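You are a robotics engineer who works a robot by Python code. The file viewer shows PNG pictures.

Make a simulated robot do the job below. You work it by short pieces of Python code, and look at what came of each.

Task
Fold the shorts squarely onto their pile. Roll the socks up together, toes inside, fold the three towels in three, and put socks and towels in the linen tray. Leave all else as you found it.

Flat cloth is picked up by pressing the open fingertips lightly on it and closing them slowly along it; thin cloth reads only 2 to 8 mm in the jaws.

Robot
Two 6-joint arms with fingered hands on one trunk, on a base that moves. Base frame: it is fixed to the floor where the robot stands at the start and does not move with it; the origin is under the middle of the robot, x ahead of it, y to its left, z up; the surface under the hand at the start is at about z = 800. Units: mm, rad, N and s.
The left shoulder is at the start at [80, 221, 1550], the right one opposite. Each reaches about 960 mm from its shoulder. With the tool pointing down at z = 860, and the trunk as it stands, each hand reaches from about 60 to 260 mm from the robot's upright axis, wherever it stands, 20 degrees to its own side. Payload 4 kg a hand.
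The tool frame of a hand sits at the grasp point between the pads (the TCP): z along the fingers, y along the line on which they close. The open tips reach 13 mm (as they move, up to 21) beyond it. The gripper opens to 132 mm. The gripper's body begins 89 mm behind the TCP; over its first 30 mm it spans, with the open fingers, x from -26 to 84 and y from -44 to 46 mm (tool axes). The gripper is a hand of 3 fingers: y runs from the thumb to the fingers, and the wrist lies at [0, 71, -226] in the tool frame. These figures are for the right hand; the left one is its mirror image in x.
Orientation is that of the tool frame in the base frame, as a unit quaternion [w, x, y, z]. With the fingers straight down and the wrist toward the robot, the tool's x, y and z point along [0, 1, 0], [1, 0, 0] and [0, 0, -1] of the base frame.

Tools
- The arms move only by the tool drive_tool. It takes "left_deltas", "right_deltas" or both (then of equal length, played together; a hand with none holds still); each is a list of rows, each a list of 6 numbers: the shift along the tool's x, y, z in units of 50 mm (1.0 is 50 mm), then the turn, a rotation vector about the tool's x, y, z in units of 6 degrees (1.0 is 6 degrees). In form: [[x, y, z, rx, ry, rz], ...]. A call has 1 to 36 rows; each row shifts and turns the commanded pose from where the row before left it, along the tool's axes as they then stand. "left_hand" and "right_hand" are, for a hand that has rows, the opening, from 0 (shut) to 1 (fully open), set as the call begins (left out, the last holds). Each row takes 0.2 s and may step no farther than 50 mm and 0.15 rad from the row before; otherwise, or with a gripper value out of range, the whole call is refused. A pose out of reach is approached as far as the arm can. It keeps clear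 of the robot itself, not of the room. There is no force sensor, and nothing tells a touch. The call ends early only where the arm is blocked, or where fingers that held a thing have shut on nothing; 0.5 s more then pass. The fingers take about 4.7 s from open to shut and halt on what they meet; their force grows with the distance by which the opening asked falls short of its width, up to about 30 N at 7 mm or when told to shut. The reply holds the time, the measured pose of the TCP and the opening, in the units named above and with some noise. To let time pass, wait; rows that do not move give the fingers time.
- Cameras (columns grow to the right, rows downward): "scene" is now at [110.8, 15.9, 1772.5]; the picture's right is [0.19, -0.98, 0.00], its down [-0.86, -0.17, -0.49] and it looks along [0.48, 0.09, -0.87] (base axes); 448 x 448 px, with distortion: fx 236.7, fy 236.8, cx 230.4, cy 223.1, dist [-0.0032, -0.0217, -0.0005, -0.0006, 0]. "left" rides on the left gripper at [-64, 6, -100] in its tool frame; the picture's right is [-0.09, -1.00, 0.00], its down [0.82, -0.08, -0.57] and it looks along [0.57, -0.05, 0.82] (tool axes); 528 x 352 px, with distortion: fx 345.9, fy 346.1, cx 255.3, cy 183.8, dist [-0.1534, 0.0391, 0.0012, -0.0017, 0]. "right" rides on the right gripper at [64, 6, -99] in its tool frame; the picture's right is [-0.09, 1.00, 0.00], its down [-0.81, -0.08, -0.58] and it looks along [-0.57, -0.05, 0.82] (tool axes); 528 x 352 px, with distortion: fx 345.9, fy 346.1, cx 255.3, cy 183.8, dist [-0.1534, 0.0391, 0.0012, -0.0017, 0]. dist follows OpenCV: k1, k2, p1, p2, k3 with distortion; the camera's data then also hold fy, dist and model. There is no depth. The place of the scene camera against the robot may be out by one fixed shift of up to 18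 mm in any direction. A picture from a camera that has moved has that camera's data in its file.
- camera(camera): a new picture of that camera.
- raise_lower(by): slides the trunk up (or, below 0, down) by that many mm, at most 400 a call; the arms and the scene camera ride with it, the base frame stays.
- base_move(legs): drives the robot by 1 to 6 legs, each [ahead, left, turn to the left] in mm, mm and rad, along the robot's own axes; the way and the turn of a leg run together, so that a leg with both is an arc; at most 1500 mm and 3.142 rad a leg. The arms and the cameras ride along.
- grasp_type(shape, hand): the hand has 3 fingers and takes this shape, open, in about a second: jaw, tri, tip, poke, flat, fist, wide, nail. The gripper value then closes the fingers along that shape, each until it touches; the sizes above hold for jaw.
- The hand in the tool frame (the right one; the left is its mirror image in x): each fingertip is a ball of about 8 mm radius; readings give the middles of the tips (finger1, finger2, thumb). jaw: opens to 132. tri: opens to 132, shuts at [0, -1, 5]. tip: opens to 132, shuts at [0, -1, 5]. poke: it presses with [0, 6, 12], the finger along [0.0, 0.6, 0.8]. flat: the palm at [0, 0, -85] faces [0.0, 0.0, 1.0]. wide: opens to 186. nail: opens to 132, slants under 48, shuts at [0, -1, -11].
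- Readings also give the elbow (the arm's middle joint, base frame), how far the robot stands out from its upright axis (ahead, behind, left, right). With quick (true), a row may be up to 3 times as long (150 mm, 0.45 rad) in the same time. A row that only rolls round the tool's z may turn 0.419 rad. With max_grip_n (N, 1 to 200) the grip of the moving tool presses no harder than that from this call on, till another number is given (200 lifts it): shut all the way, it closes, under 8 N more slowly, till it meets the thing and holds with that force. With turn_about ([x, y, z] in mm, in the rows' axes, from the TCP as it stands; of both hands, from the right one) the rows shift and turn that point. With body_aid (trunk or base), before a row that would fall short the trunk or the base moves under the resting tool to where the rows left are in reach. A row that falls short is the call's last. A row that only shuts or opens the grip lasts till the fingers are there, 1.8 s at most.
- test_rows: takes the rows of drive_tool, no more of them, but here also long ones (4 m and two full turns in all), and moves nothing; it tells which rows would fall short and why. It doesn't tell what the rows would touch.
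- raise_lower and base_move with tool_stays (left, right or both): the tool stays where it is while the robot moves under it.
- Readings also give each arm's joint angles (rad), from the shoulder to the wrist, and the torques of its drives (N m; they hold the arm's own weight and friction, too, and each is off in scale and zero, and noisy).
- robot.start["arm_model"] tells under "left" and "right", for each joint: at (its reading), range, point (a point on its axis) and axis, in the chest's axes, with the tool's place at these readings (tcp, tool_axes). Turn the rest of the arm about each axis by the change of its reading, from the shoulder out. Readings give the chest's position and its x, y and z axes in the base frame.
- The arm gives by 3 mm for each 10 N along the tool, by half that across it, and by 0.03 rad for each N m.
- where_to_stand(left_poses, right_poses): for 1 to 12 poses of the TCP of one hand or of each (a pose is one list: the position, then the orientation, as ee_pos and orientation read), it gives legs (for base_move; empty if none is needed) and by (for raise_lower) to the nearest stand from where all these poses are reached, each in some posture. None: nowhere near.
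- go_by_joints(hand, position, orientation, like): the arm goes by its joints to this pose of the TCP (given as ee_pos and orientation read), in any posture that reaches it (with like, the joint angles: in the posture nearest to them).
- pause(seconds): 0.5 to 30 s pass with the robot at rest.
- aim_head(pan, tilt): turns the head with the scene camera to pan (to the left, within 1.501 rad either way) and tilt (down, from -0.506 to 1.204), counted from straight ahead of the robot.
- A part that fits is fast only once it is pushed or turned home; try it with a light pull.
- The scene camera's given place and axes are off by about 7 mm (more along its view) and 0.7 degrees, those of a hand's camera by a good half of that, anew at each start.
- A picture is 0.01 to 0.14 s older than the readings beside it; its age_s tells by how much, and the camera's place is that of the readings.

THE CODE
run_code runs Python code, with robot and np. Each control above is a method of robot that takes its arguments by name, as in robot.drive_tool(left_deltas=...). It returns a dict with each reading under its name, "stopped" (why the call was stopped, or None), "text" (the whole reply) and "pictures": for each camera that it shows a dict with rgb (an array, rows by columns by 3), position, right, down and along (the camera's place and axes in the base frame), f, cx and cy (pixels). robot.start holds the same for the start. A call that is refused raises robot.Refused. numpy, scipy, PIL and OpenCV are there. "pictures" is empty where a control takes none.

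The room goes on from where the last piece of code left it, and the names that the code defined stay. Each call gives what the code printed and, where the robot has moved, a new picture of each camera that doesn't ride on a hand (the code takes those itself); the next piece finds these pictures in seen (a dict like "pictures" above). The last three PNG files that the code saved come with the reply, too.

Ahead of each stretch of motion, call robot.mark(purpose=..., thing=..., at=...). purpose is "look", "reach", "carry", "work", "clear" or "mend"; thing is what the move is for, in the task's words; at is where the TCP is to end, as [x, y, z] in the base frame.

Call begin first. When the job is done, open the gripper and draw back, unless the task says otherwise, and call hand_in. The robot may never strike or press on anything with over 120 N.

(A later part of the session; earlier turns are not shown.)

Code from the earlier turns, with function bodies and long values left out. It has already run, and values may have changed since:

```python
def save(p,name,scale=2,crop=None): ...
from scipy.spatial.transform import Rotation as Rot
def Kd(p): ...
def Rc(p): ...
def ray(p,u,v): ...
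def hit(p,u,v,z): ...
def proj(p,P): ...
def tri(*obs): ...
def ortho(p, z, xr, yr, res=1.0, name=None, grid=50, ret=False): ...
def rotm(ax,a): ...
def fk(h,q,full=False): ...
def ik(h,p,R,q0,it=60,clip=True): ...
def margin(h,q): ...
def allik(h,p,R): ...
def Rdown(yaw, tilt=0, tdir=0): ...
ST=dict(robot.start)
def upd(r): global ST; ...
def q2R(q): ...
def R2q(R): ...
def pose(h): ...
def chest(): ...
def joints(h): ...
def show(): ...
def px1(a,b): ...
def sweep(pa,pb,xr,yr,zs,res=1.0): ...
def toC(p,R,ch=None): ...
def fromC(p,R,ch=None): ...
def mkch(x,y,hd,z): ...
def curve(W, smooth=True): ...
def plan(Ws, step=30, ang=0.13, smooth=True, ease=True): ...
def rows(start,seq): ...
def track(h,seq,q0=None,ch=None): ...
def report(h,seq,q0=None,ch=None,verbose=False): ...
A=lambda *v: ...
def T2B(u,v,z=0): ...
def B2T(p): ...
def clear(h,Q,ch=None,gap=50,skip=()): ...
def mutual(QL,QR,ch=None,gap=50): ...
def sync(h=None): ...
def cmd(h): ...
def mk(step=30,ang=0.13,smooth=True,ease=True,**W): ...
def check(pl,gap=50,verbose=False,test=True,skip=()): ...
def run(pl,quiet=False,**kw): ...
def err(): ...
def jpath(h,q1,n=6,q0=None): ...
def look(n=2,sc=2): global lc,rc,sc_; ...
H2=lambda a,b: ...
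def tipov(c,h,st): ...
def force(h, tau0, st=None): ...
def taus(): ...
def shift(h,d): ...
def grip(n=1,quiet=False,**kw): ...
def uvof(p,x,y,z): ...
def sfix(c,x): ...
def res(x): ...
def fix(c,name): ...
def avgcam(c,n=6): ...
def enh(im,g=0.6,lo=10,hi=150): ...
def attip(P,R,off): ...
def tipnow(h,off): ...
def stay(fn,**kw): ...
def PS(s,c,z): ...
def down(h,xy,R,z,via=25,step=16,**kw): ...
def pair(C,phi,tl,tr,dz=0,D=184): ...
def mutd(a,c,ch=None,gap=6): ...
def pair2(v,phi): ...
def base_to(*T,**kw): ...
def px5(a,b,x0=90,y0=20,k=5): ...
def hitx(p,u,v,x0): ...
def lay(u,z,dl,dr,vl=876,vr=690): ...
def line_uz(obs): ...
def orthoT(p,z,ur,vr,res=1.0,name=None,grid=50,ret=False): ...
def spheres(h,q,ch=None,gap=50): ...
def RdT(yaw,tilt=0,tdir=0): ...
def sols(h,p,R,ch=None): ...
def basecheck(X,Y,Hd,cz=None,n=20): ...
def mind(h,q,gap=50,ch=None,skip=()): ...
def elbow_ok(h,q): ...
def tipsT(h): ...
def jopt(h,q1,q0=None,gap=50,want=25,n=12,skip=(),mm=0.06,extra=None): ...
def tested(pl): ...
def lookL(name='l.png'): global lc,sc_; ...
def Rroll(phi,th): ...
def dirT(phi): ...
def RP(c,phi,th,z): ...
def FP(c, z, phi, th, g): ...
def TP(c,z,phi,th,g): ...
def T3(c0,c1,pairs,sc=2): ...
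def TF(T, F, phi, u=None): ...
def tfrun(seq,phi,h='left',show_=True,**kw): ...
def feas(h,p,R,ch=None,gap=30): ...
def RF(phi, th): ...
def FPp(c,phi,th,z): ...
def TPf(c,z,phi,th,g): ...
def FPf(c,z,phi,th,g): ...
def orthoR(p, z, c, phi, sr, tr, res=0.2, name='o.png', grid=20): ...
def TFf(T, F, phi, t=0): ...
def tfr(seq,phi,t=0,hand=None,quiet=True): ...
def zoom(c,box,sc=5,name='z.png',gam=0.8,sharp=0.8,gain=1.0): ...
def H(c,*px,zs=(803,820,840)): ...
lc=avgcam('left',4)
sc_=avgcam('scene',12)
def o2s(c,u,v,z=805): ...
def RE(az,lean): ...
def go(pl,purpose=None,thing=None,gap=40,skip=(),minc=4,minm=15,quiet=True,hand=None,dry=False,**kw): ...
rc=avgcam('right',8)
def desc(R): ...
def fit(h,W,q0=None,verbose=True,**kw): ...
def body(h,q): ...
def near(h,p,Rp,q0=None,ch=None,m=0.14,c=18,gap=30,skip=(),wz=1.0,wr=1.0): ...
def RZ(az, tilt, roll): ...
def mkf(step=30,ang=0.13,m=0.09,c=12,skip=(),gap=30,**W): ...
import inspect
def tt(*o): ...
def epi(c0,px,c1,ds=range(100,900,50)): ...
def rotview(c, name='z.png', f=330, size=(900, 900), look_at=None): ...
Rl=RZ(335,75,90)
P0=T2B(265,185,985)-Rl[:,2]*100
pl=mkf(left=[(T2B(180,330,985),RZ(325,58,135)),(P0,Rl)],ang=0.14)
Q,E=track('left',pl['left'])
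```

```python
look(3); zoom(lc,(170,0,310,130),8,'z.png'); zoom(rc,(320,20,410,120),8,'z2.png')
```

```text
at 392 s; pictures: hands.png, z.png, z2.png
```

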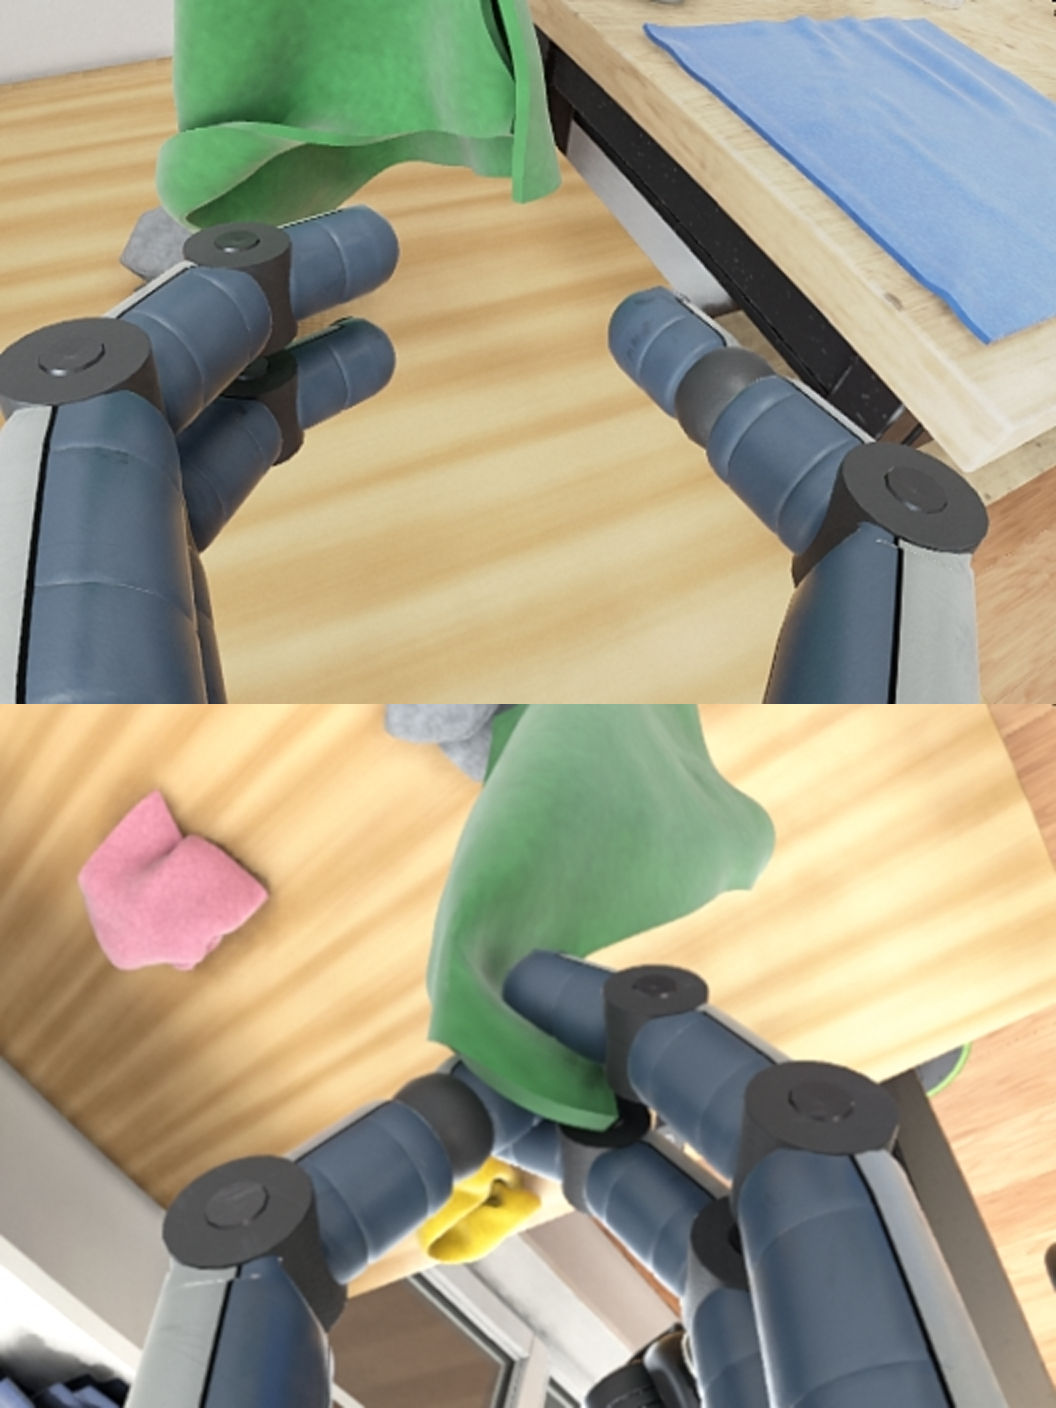

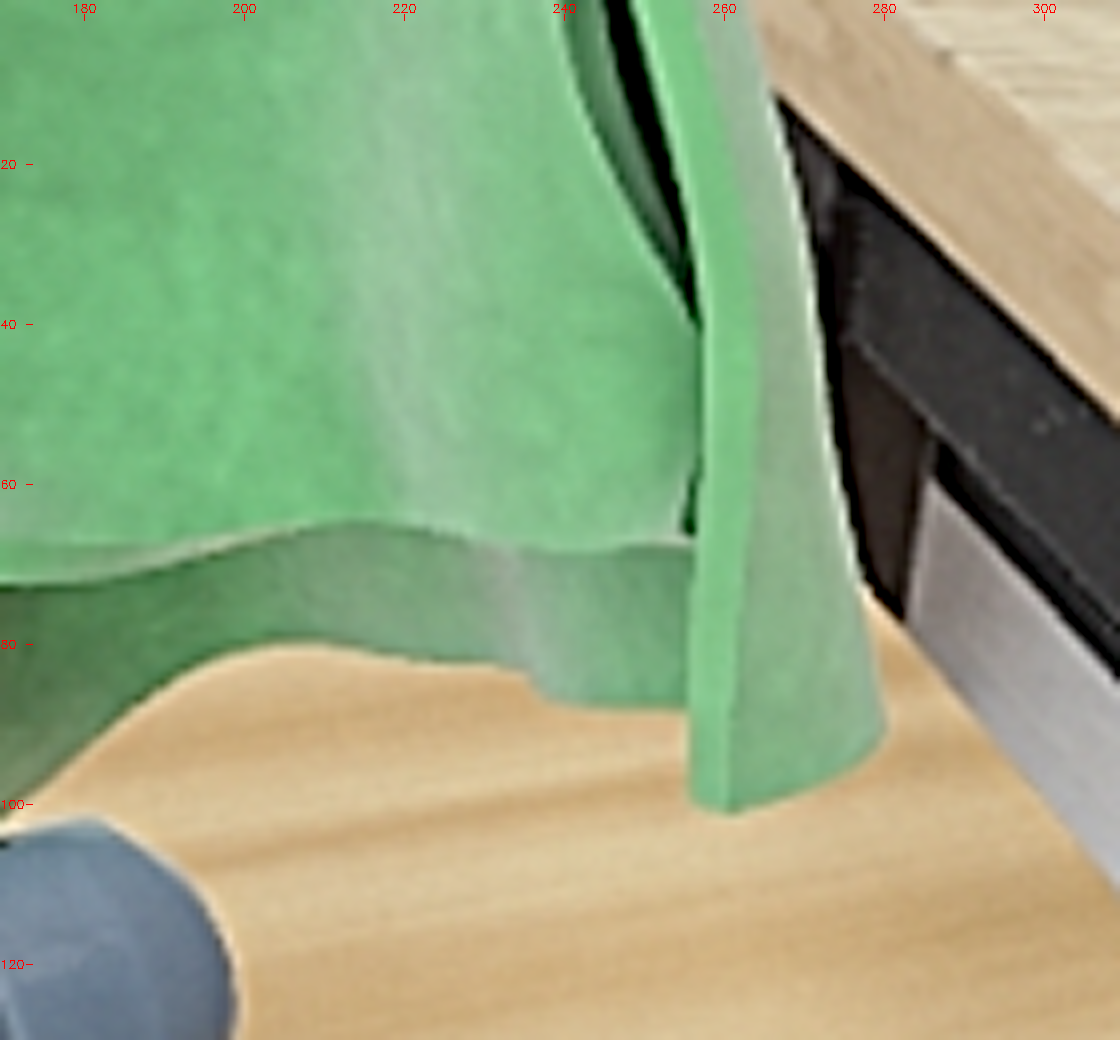

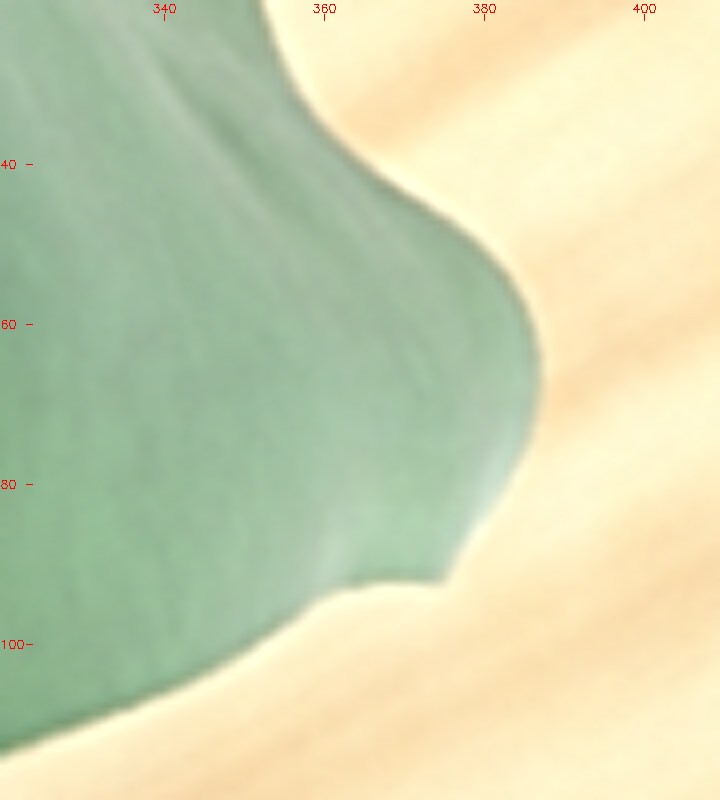

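```python
pL,RL=pose('left')
for o in [((lc,260.5,101),(rc,375,92)),((lc,280,90),(rc,387,65)),((lc,260.5,101),(sc_,273.5,222)),((lc,263.5,45),(rc,361,93)),((lc,255,67),(sc_,274,208))]:
    X=tt(*o); print('   tool',(RL.T@(X-pL)).round(1))
epi(lc,(255,67),sc_,range(190,260,10))
epi(lc,(263.5,45),rc,range(190,240,10))
```

```text
[258. 180. 971.] [0.9, 0.9] dist to R tcp 246
   tool [ 13.7  -7.8 100.9]
[273. 158. 965.] [1.0, 1.0] dist to R tcp 252
   tool [ 13.7 -21.2 124.4]
[272. 174. 962.] [1.8, 1.8] dist to R tcp 253
   tool [ 19.4  -7.9 117.4]
[ 272.  182. 1003.] [7.1, 7.1] dist to R tcp 212
   tool [-19.5   0.  103.7]
[318. 167. 963.] [11.3, 11.3] dist to R tcp 246
   tool [  6.2   5.7 160.5]
190 [ 250.  189. 1001.] [271. 222.] 220
200 [258. 186. 996.] [272. 220.] 222
210 [266. 182. 991.] [273. 219.] 225
220 [273. 178. 986.] [274. 218.] 229
230 [281. 174. 981.] [275. 217.] 232
240 [289. 170. 976.] [276. 216.] 236
250 [296. 166. 971.] [277. 215.] 241
190 [ 254.  184. 1012.] [379. 114.] 210
200 [ 262.  180. 1007.] [378. 102.] 212
210 [ 270.  176. 1003.] [378.  90.] 214
220 [277. 172. 998.] [377.  79.] 217
230 [285. 167. 993.] [376.  67.] 221
at 392 s; pictures: none, as the robot has not moved
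```

```python
P1=pL+RL@A(4,-12,106)
pl=mk(left=[(pL+RL@A(3,-10,60),RL),(P1,RL)],step=24)
go(pl,'reach','towels',left_hand=0.23)
look(2); zoom(lc,(170,60,350,240),6,'z.png'); zoom(rc,(300,0,460,160),6,'z2.png')
```

```text
left n6 err 0.000 margin 0.38 clear 141@5
  mutual (80, 'hand6', 'elbow', 2)
at 394 s; pictures: scene, hands.png, z.png, z2.png
```

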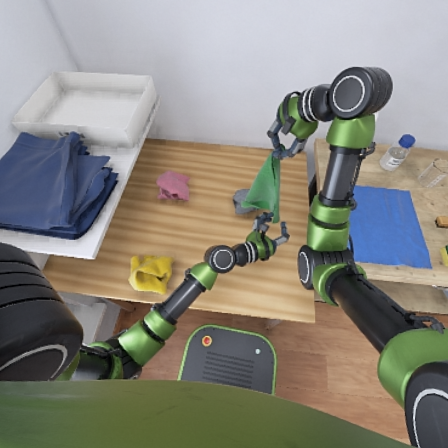

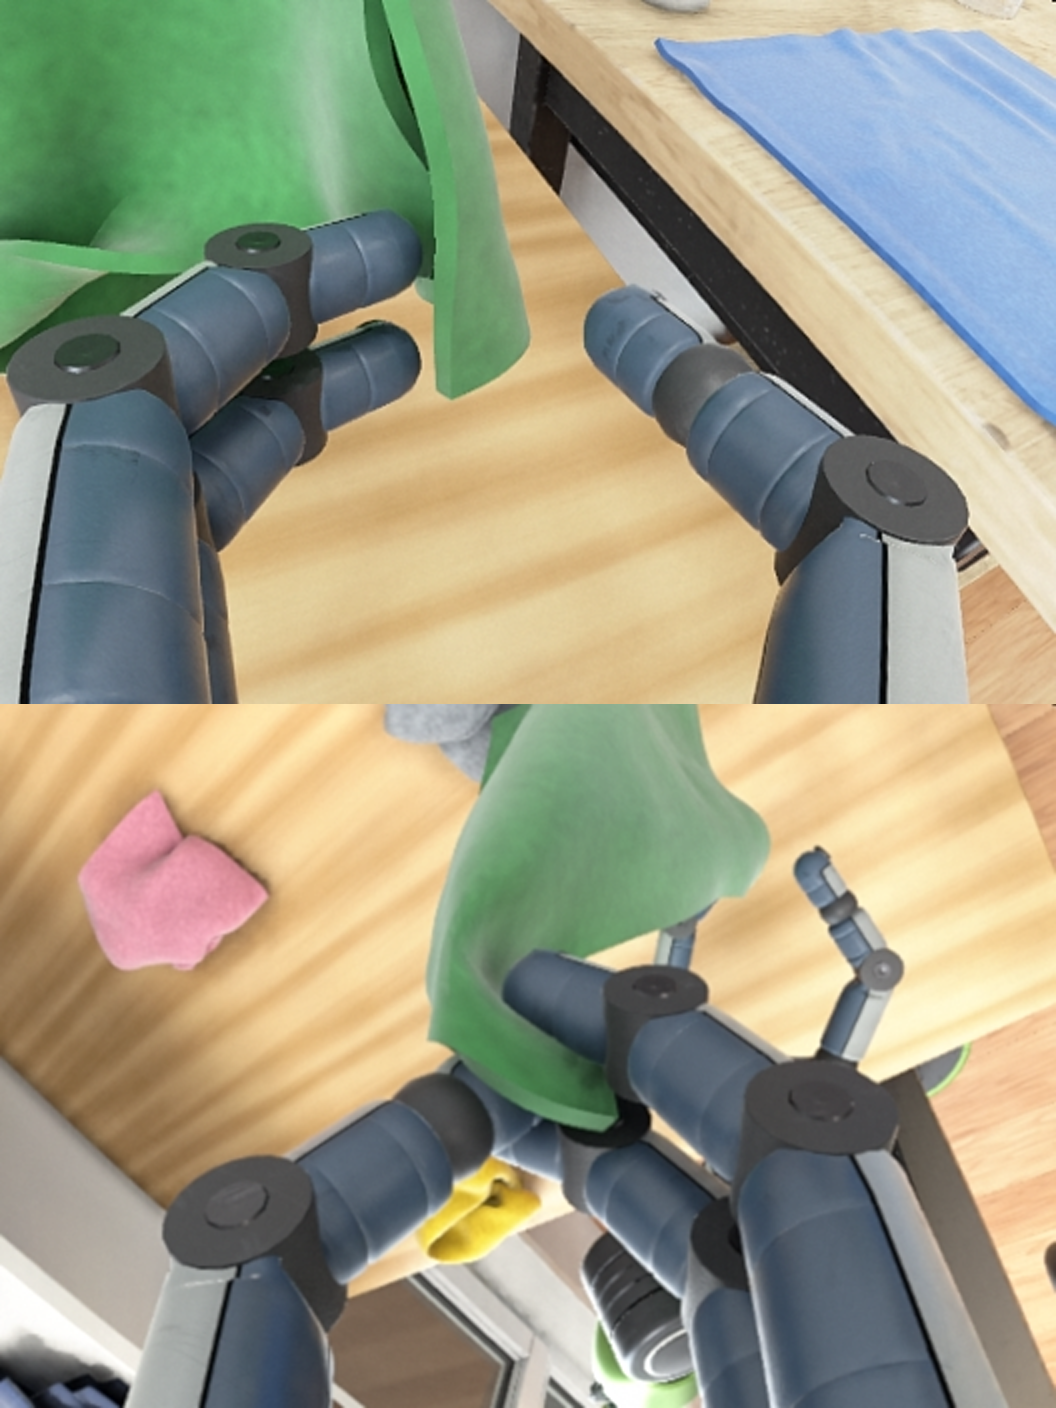

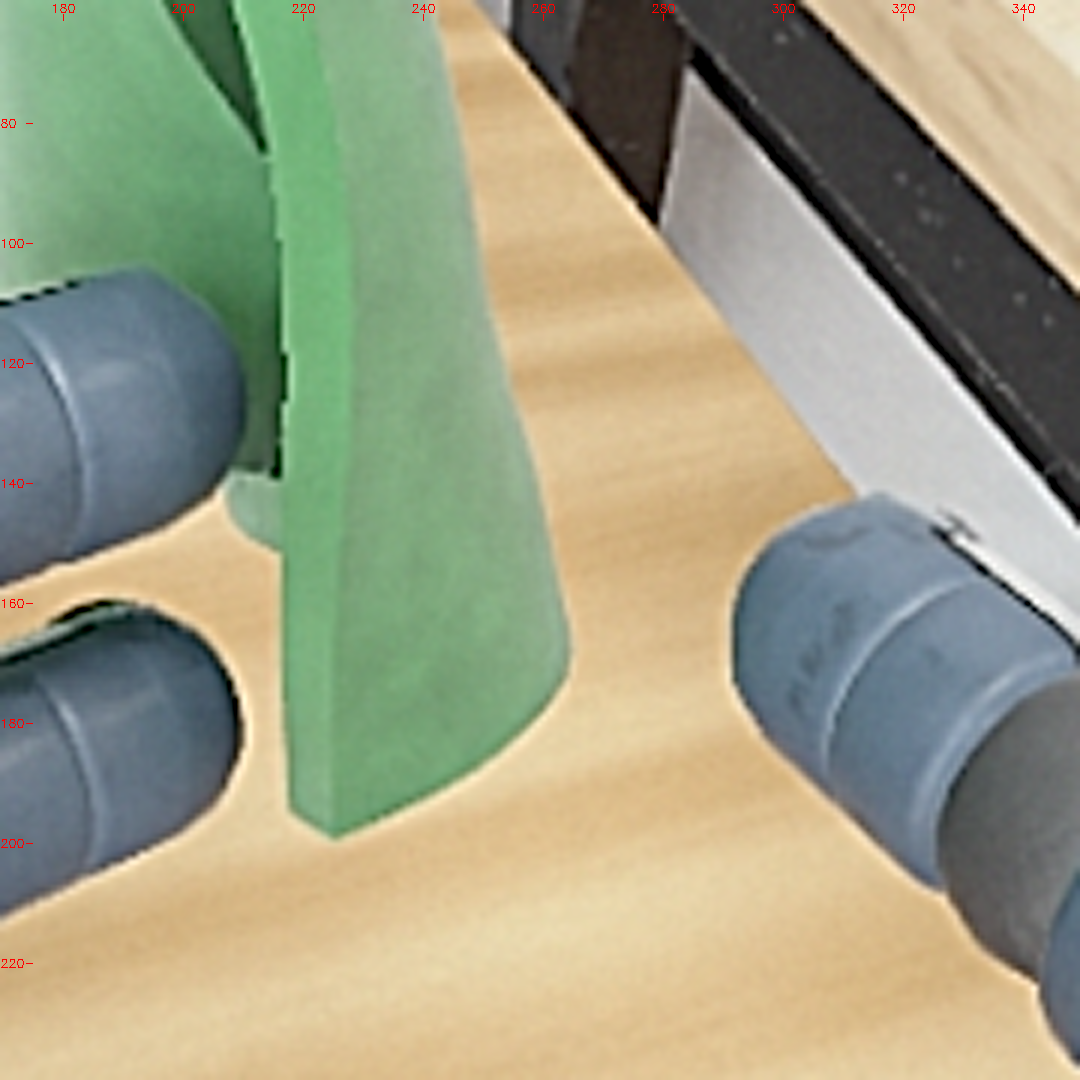

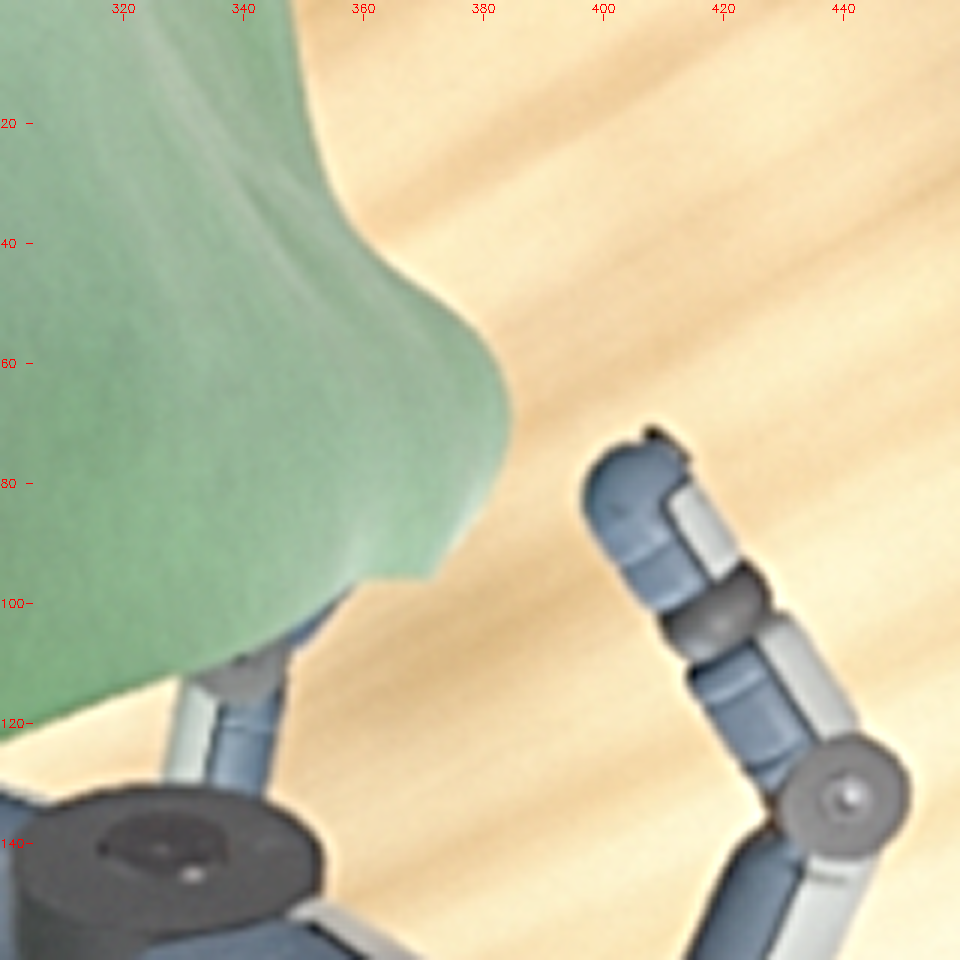

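```python
grip(1,left=0.0)
look(2); zoom(lc,(150,40,370,240),5,'z.png')
```

```text
t 397.1 stopped None base [195.4, -126.0, 0.005] chest [196.9, -123.7, 1414.8]
left [695.9, -190.4, 980.1] gap 0.0 q [-0.54 -0.27  1.93  1.07 -0.62  0.64] tau [-0.43  4.01  8.08  0.43  0.39 -0.12]
right [761.2, -152.9, 1205.1] gap 0.0 q [-0.21  0.59  2.08  0.64 -1.87  2.74] tau [ 0.75 19.14  5.52  0.22  0.79  0.42]
   left meas-cmd [-0.36  0.26  0.55] rot [-0.15  0.04  0.02] tips [[-11.8, 5.2, 6.3], [11.9, 3.1, 5.2], [0.7, -5.4, 4.5]]
   right meas-cmd [0.33 1.94 0.16] rot [-0.22  0.07 -0.19] tips [[11.6, 5.3, 5.8], [-12.0, -4.9, 3.2], [-0.2, -0.6, 0.5]]
at 398 s; pictures: scene, hands.png, z.png
```

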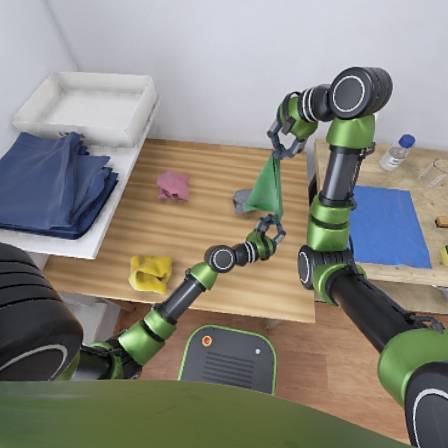

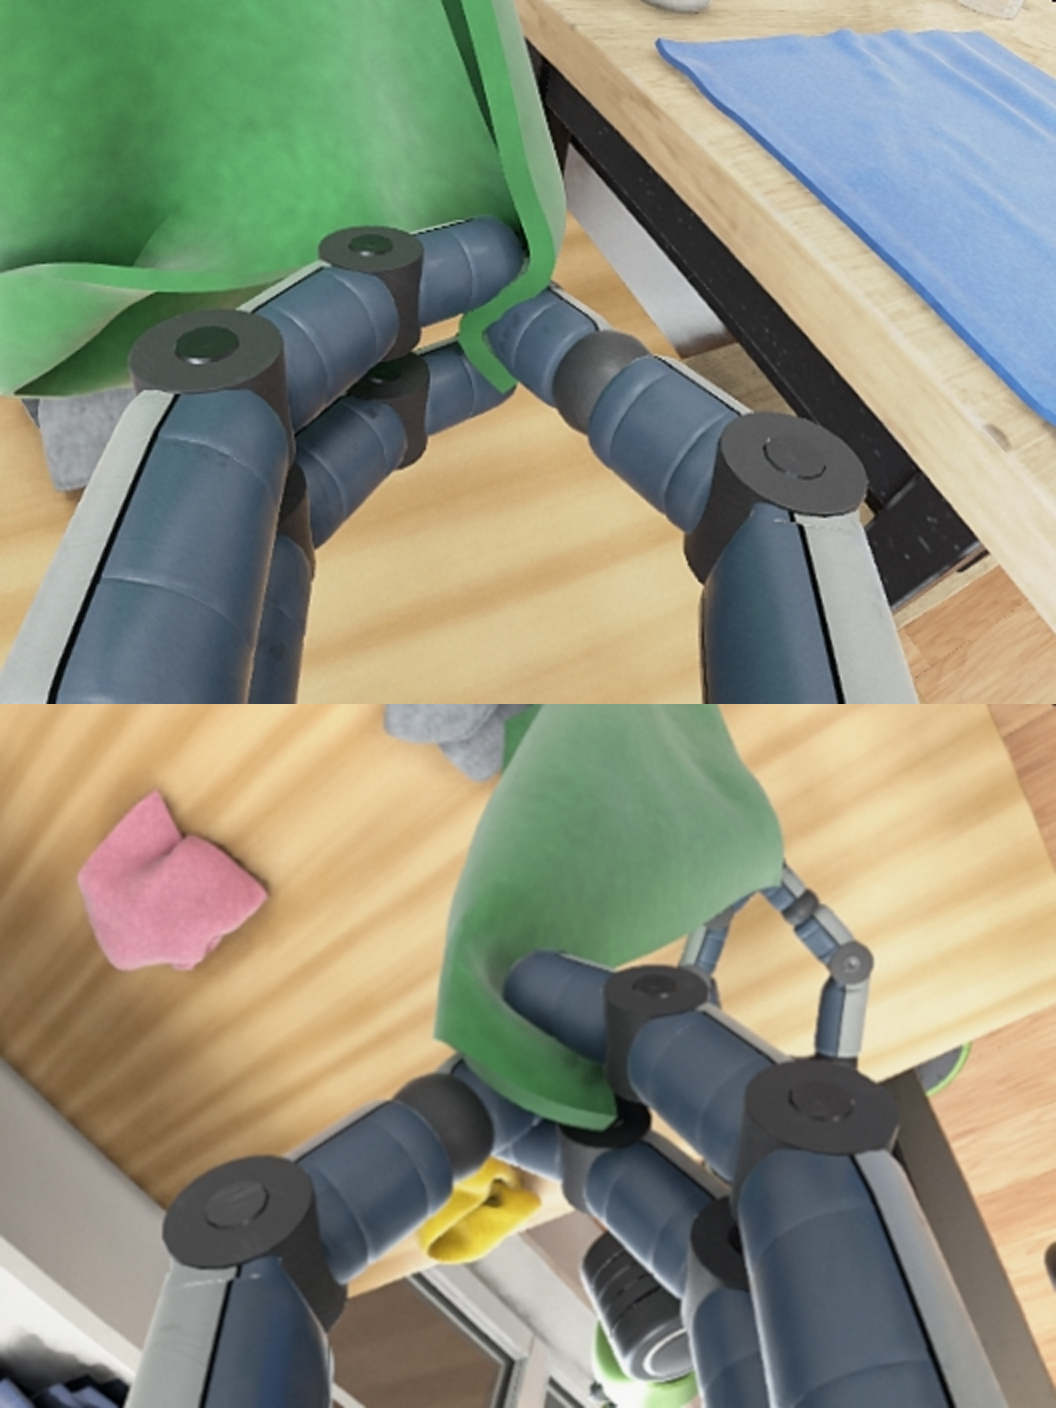

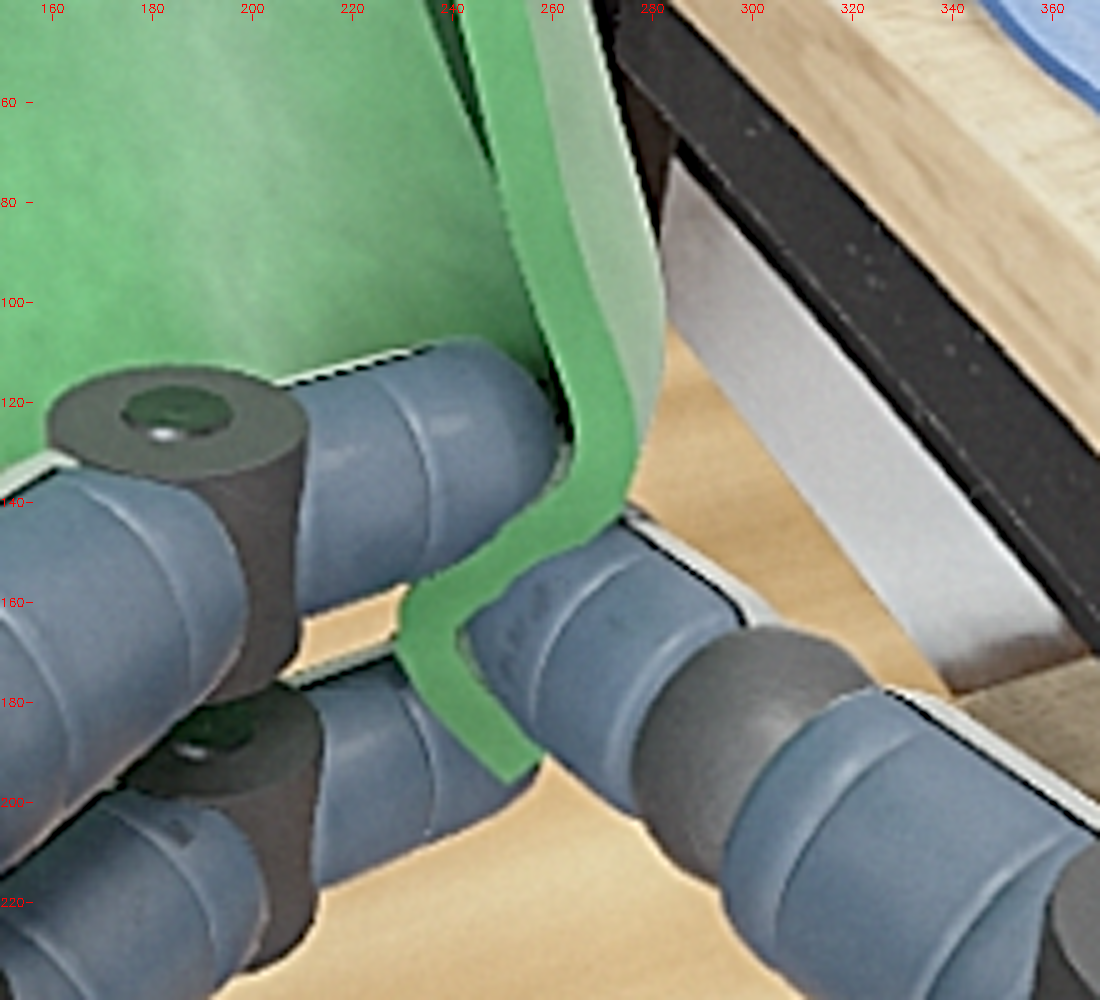

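```python
print(B2T(cmd('left')[0]),B2T(cmd('right')[0]),np.linalg.norm(cmd('left')[0]-cmd('right')[0]))
vR,vL=180,415
def tryseq(ch,seqs,**kw):
    for h,W in seqs.items():
        q=joints(h)
        for p,R in W:
            q,R2,a,e=near(h,T2B(*p),R,q,ch,**kw); print(' ',h,p,'dev %.0f e %.1f'%(a,e),desc(R2),q.round(2),'clr %.0f'%mind(h,q,30,ch,('table',)),'tbl %.0f'%mind(h,q,10,ch))
seqs={'left':[((200,vL,1090),RZ(0,35,0)),((360,vL,885),RZ(0,15,0)),((280,vL,828),RZ(0,50,0)),((190,vL-15,817),RZ(0,0,0)),((330,vL-15,840),RZ(180,20,180))],
      'right':[((200,vR,1090),RZ(70,40,180)),((360,vR,885),RZ(90,35,180)),((280,vR,828),RZ(75,35,180)),((190,vR+15,817),RZ(0,0,0)),((330,vR+15,840),RZ(180,20,180))]}
for ch in [None,mkch(140,-100,0.3,1415)]:
    print(ch); tryseq(ch,seqs)
```

```text
[263.32 173.27 979.55] [ 330.16  204.73 1204.94] 237.1822939384791
None
  left (200, 415, 1090) dev 68 e 0.1 z az 345 tilt 101 | y az 112 el 72 [ 0.08 -0.75  2.43  0.62 -0.74 -0.43] clr 50 tbl 50
  left (360, 415, 885) dev 24 e 0.0 z az 357 tilt 39 | y az 4 el 38 [-0.09  0.11  1.74  0.07 -1.87  0.18] clr 68 tbl 63
  left (280, 415, 828) dev 0 e 0.0 z az 360 tilt 50 | y az 360 el 50 [-0.18 -0.21  1.86 -0.04 -1.47  0.25] clr 58 tbl 5
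  left (190, 400, 817) dev 29 e 0.0 z az 352 tilt 29 | y az 6 el 28 [-0.17 -0.24  1.94  0.16 -1.87  0.31] clr 70 tbl -4
  left (330, 400, 840) dev 52 e 0.0 z az 351 tilt 31 | y az 14 el 29 [-0.07  0.1   1.64  0.23 -1.87  0.31] clr 58 tbl 19
  right (200, 180, 1090) dev 0 e 0.0 z az 70 tilt 40 | y az 250 el -40 [ 0.12 -0.07  2.3   1.33 -1.55  2.25] clr 205 tbl 205
  right (360, 180, 885) dev 0 e 0.0 z az 90 tilt 35 | y az 270 el -35 [ 0.04  0.43  1.07  1.3  -1.65  1.48] clr 31 tbl 30
  right (280, 180, 828) dev 7 e 0.0 z az 74 tilt 28 | y az 255 el -28 [ 0.01  0.07  1.47  1.18 -1.38  1.61] clr 18 tbl 8
  right (190, 195, 817) dev 28 e 0.0 z az 12 tilt 27 | y az 351 el 26 [-0.41 -0.11  1.82  0.25 -1.87  0.47] clr 141 tbl -3
  right (330, 195, 840) dev 48 e 0.0 z az 17 tilt 26 | y az 340 el 21 [-0.26  0.25  1.45  0.37 -1.87  0.49] clr 24 tbl 21
(array([ 140., -100., 1415.]), array([[ 1.  , -0.01,  0.  ],
       [ 0.01,  1.  ,  0.  ],
       [ 0.  ,  0.  ,  1.  ]]))
  left (200, 415, 1090) dev 59 e 0.1 z az 340 tilt 91 | y az 71 el 70 [ 0.06 -0.49  2.43  0.54 -1.17 -0.19] clr 18 tbl 18
  left (360, 415, 885) dev 21 e 0.0 z az 356 tilt 35 | y az 4 el 35 [-0.12  0.3   1.49  0.08 -1.87  0.22] clr 67 tbl 63
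  left (280, 415, 828) dev 0 e 0.0 z az 360 tilt 50 | y az 360 el 50 [-0.22 -0.05  1.7  -0.05 -1.48  0.28] clr 58 tbl 5
  left (190, 400, 817) dev 29 e 0.0 z az 351 tilt 29 | y az 8 el 28 [-0.2  -0.08  1.79  0.19 -1.87  0.36] clr 69 tbl -3
  left (330, 400, 840) dev 48 e 0.0 z az 347 tilt 27 | y az 17 el 24 [-0.09  0.31  1.37  0.29 -1.87  0.39] clr 58 tbl 20
  right (200, 180, 1090) dev 0 e 0.0 z az 70 tilt 40 | y az 250 el -40 [ 0.17  0.08  2.13  1.36 -1.58  2.22] clr 209 tbl 209
  right (360, 180, 885) dev 0 e 0.0 z az 90 tilt 35 | y az 270 el -35 [ 0.08  0.67  0.67  1.28 -1.64  1.31] clr 31 tbl 30
  right (280, 180, 828) dev 7 e 0.0 z az 74 tilt 28 | y az 255 el -28 [ 0.06  0.23  1.26  1.19 -1.41  1.55] clr 18 tbl 8
  right (190, 195, 817) dev 29 e 0.0 z az 9 tilt 28 | y az 352 el 27 [-0.31 -0.01  1.71  0.19 -1.87  0.35] clr 143 tbl -3
  right (330, 195, 840) dev 45 e 0.0 z az 13 tilt 23 | y az 342 el 20 [-0.21  0.43  1.19  0.31 -1.87  0.41] clr 23 tbl 21
at 398 s; pictures: none, as the robot has not moved
```

```python
from scipy.spatial.transform import Slerp
def slerpR(Ra,Rb,s): return Slerp([0,1],Rot.from_matrix([Ra,Rb]))(s).as_matrix()
def slerpV(a,b,s):
    a=a/np.linalg.norm(a); b=b/np.linalg.norm(b); w=np.arccos(np.clip(a@b,-1,1)); return (np.sin((1-s)*w)*a+np.sin(s*w)*b)/np.sin(w)
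pR0,RR0=cmd('right'); pL0,RL0=cmd('left')
vR=195; D=232
RRe=RZ(75,55,180); RLe=RZ(0,85,0)
WR=[];WL=[]
for s,pr,l in [(0.25,(322,200,1203),228),(0.5,(312,197,1195),226),(0.75,(303,195,1160),228),(1.0,(298,vR,1105),D)]:
    d=slerpV(B2T(pL0)-B2T(pR0),A(0,1,0),s)
    WR.append((T2B(*pr),slerpR(RR0,RRe,s))); WL.append((T2B(*(A(*pr)+d*l)),slerpR(RL0,RLe,s)))
WL=fit('left',WL); WR=fit('right',WR)
pl=mkf(left=WL,right=WR,step=26,ang=0.12)
go(pl,dry=True)
print([round(np.linalg.norm(a[0]-b[0])) for a,b in zip(pl['left'],pl['right'])])
```

```text
left [260. 266. 994.] dev 0 e 0.0 z az 342 tilt 74 | y az 66 el 22 [-0.35 -0.37  2.15  0.72 -0.91  0.64]
  left [ 264.  346. 1032.] dev 0 e 0.0 z az 350 tilt 75 | y az 65 el 44 [-0.21 -0.41  2.34  0.44 -1.17  0.52]
  left [ 276.  403. 1070.] dev 2 e 0.0 z az 356 tilt 81 | y az 65 el 67 [-0.15 -0.41  2.43  0.15 -1.25  0.35]
  left [ 298.  427. 1105.] dev 4 e 0.0 z az 2 tilt 88 | y az 344 el 88 [-0.25 -0.35  2.43 -0.26 -1.28  0.3 ]
  right [ 322.  200. 1203.] dev 0 e 0.0 z az 61 tilt 23 | y az 241 el -23 [-0.11  0.5   2.12  0.88 -1.74  2.7 ]
  right [ 312.  197. 1195.] dev 0 e 0.0 z az 67 tilt 34 | y az 245 el -34 [-0.02  0.4   2.14  1.1  -1.61  2.6 ]
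  right [ 303.  195. 1160.] dev 0 e 0.0 z az 71 tilt 44 | y az 250 el -44 [ 0.06  0.26  2.08  1.35 -1.48  2.37]
  right [ 298.  195. 1105.] dev 0 e 0.0 z az 75 tilt 55 | y az 255 el -55 [ 0.11  0.15  1.91  1.6  -1.45  2.05]
left n15 err 0.000 margin 0.13 clear 82@9; right n15 err 0.000 margin 0.15 clear 146@14
  mutual (96, 'hand6', 'elbow', 0)
[235, 232, 229, 228, 227, 226, 225, 226, 227, 228, 228, 228, 229, 231, 232]
at 398 s; pictures: scene
```

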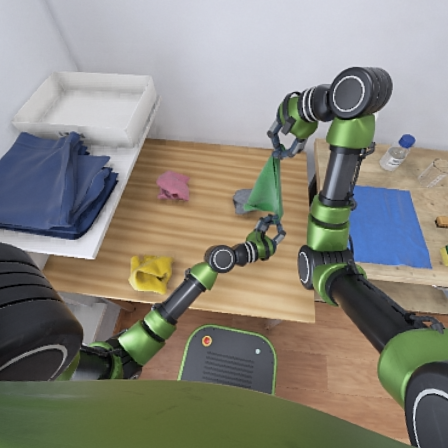

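```python
show()
assert np.linalg.norm(pose('left')[0]-pL0)<4 and np.linalg.norm(pose('right')[0]-pR0)<4
go(pl,'work','towels')
show()
```

```text
t 397.1 stopped None base [195.4, -126.0, 0.005] chest [196.9, -123.7, 1414.8]
left [695.9, -190.4, 980.1] gap 0.0 q [-0.54 -0.27  1.93  1.07 -0.62  0.64] tau [-0.43  4.01  8.08  0.43  0.39 -0.12]
right [761.2, -152.9, 1205.1] gap 0.0 q [-0.21  0.59  2.08  0.64 -1.87  2.74] tau [ 0.75 19.14  5.52  0.22  0.79  0.42]
left n15 err 0.000 margin 0.13 clear 82@9; right n15 err 0.000 margin 0.15 clear 146@14
  mutual (96, 'hand6', 'elbow', 0)
t 401.1 stopped None base [195.4, -126.0, 0.005] chest [196.1, -123.8, 1414.8]
left [713.0, 64.4, 1105.1] gap 0.0 q [-0.25 -0.36  2.43 -0.27 -1.27  0.3 ] tau [-0.65  2.14  8.27 -0.33  0.99  0.07]
right [729.8, -165.5, 1105.2] gap 0.0 q [ 0.11  0.14  1.92  1.6  -1.44  2.06] tau [ 0.39 12.79  8.31  0.79  0.3   0.44]
at 401 s; pictures: scene
```

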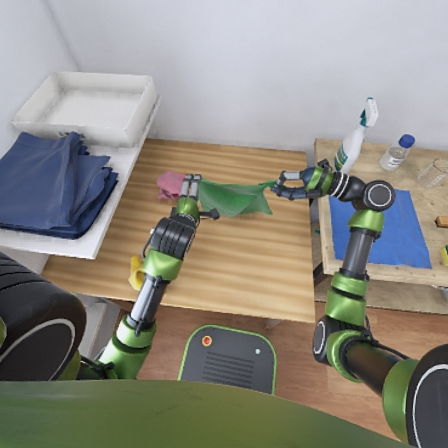

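```python
look(2); zoom(sc_,(160,140,330,260),6,'z.png')
```

```text
at 409 s; pictures: hands.png, z.png
```

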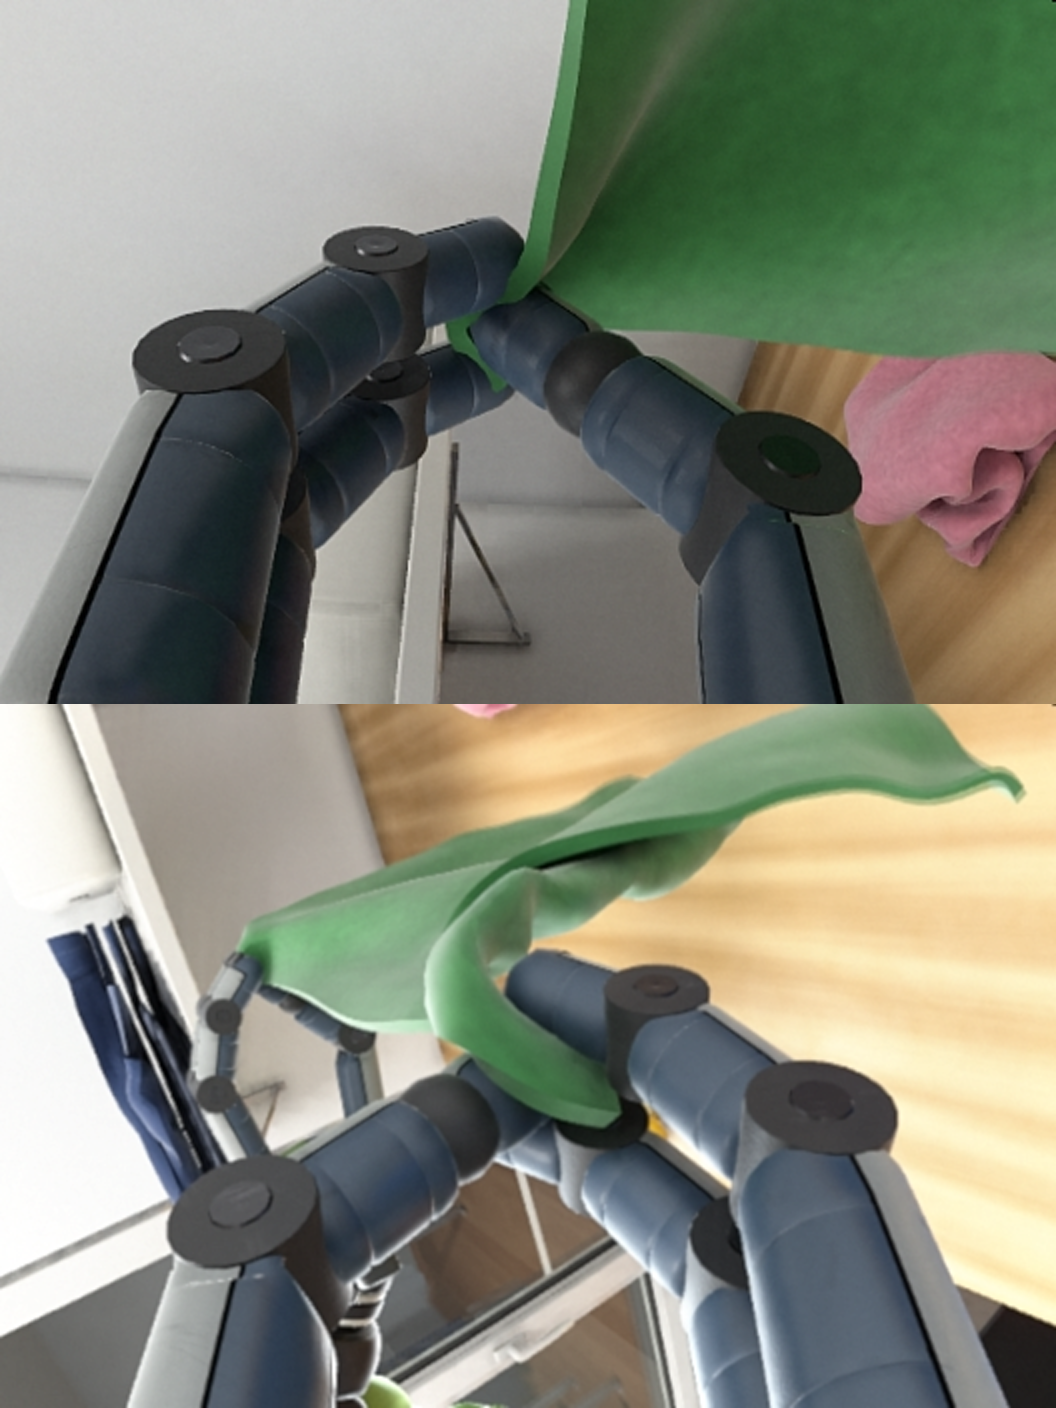

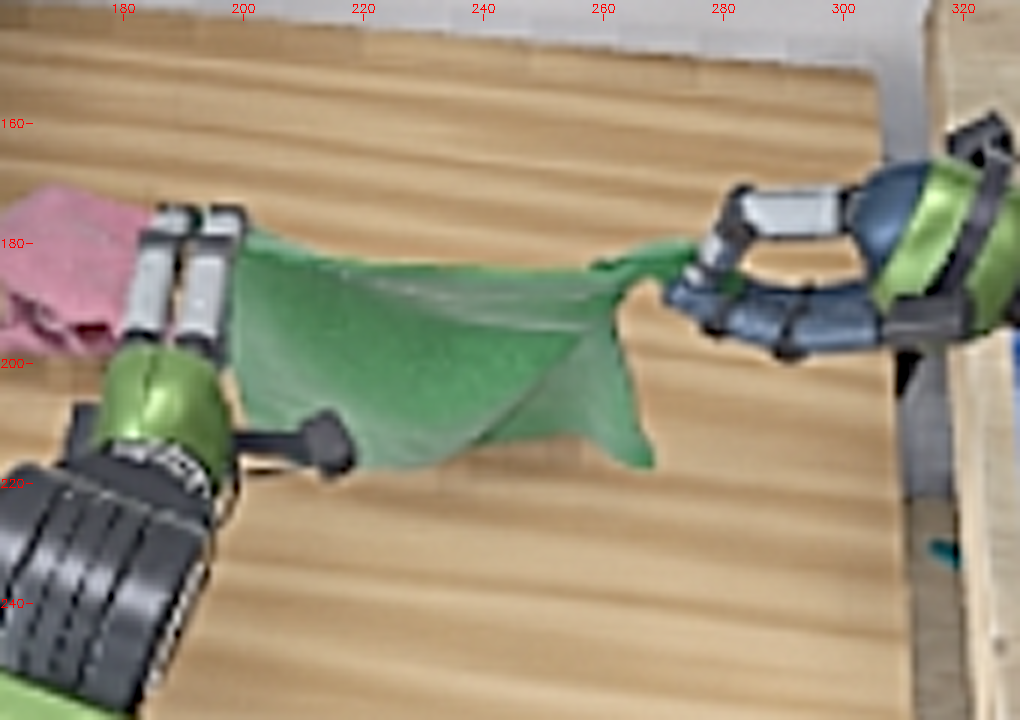

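```python
look(4); zoom(rc,(100,0,400,230),4,'z.png',gam=0.9); zoom(sc_,(235,165,300,230),14,'z2.png')
tt((rc,511,44),(sc_,268,217))
v=rotview(rc,'z3.png',520,size=(1000,900),look_at=T2B(300,290,1030))
print(B2T(rc['position']).round(0),B2T(lc['position']).round(0))
```

```text
[314. 188. 920.] [1.5, 1.5] dist to R tcp 186
[ 343.   99. 1158.] [ 198.  359. 1113.]
at 409 s; pictures: z.png, z2.png, z3.png
```

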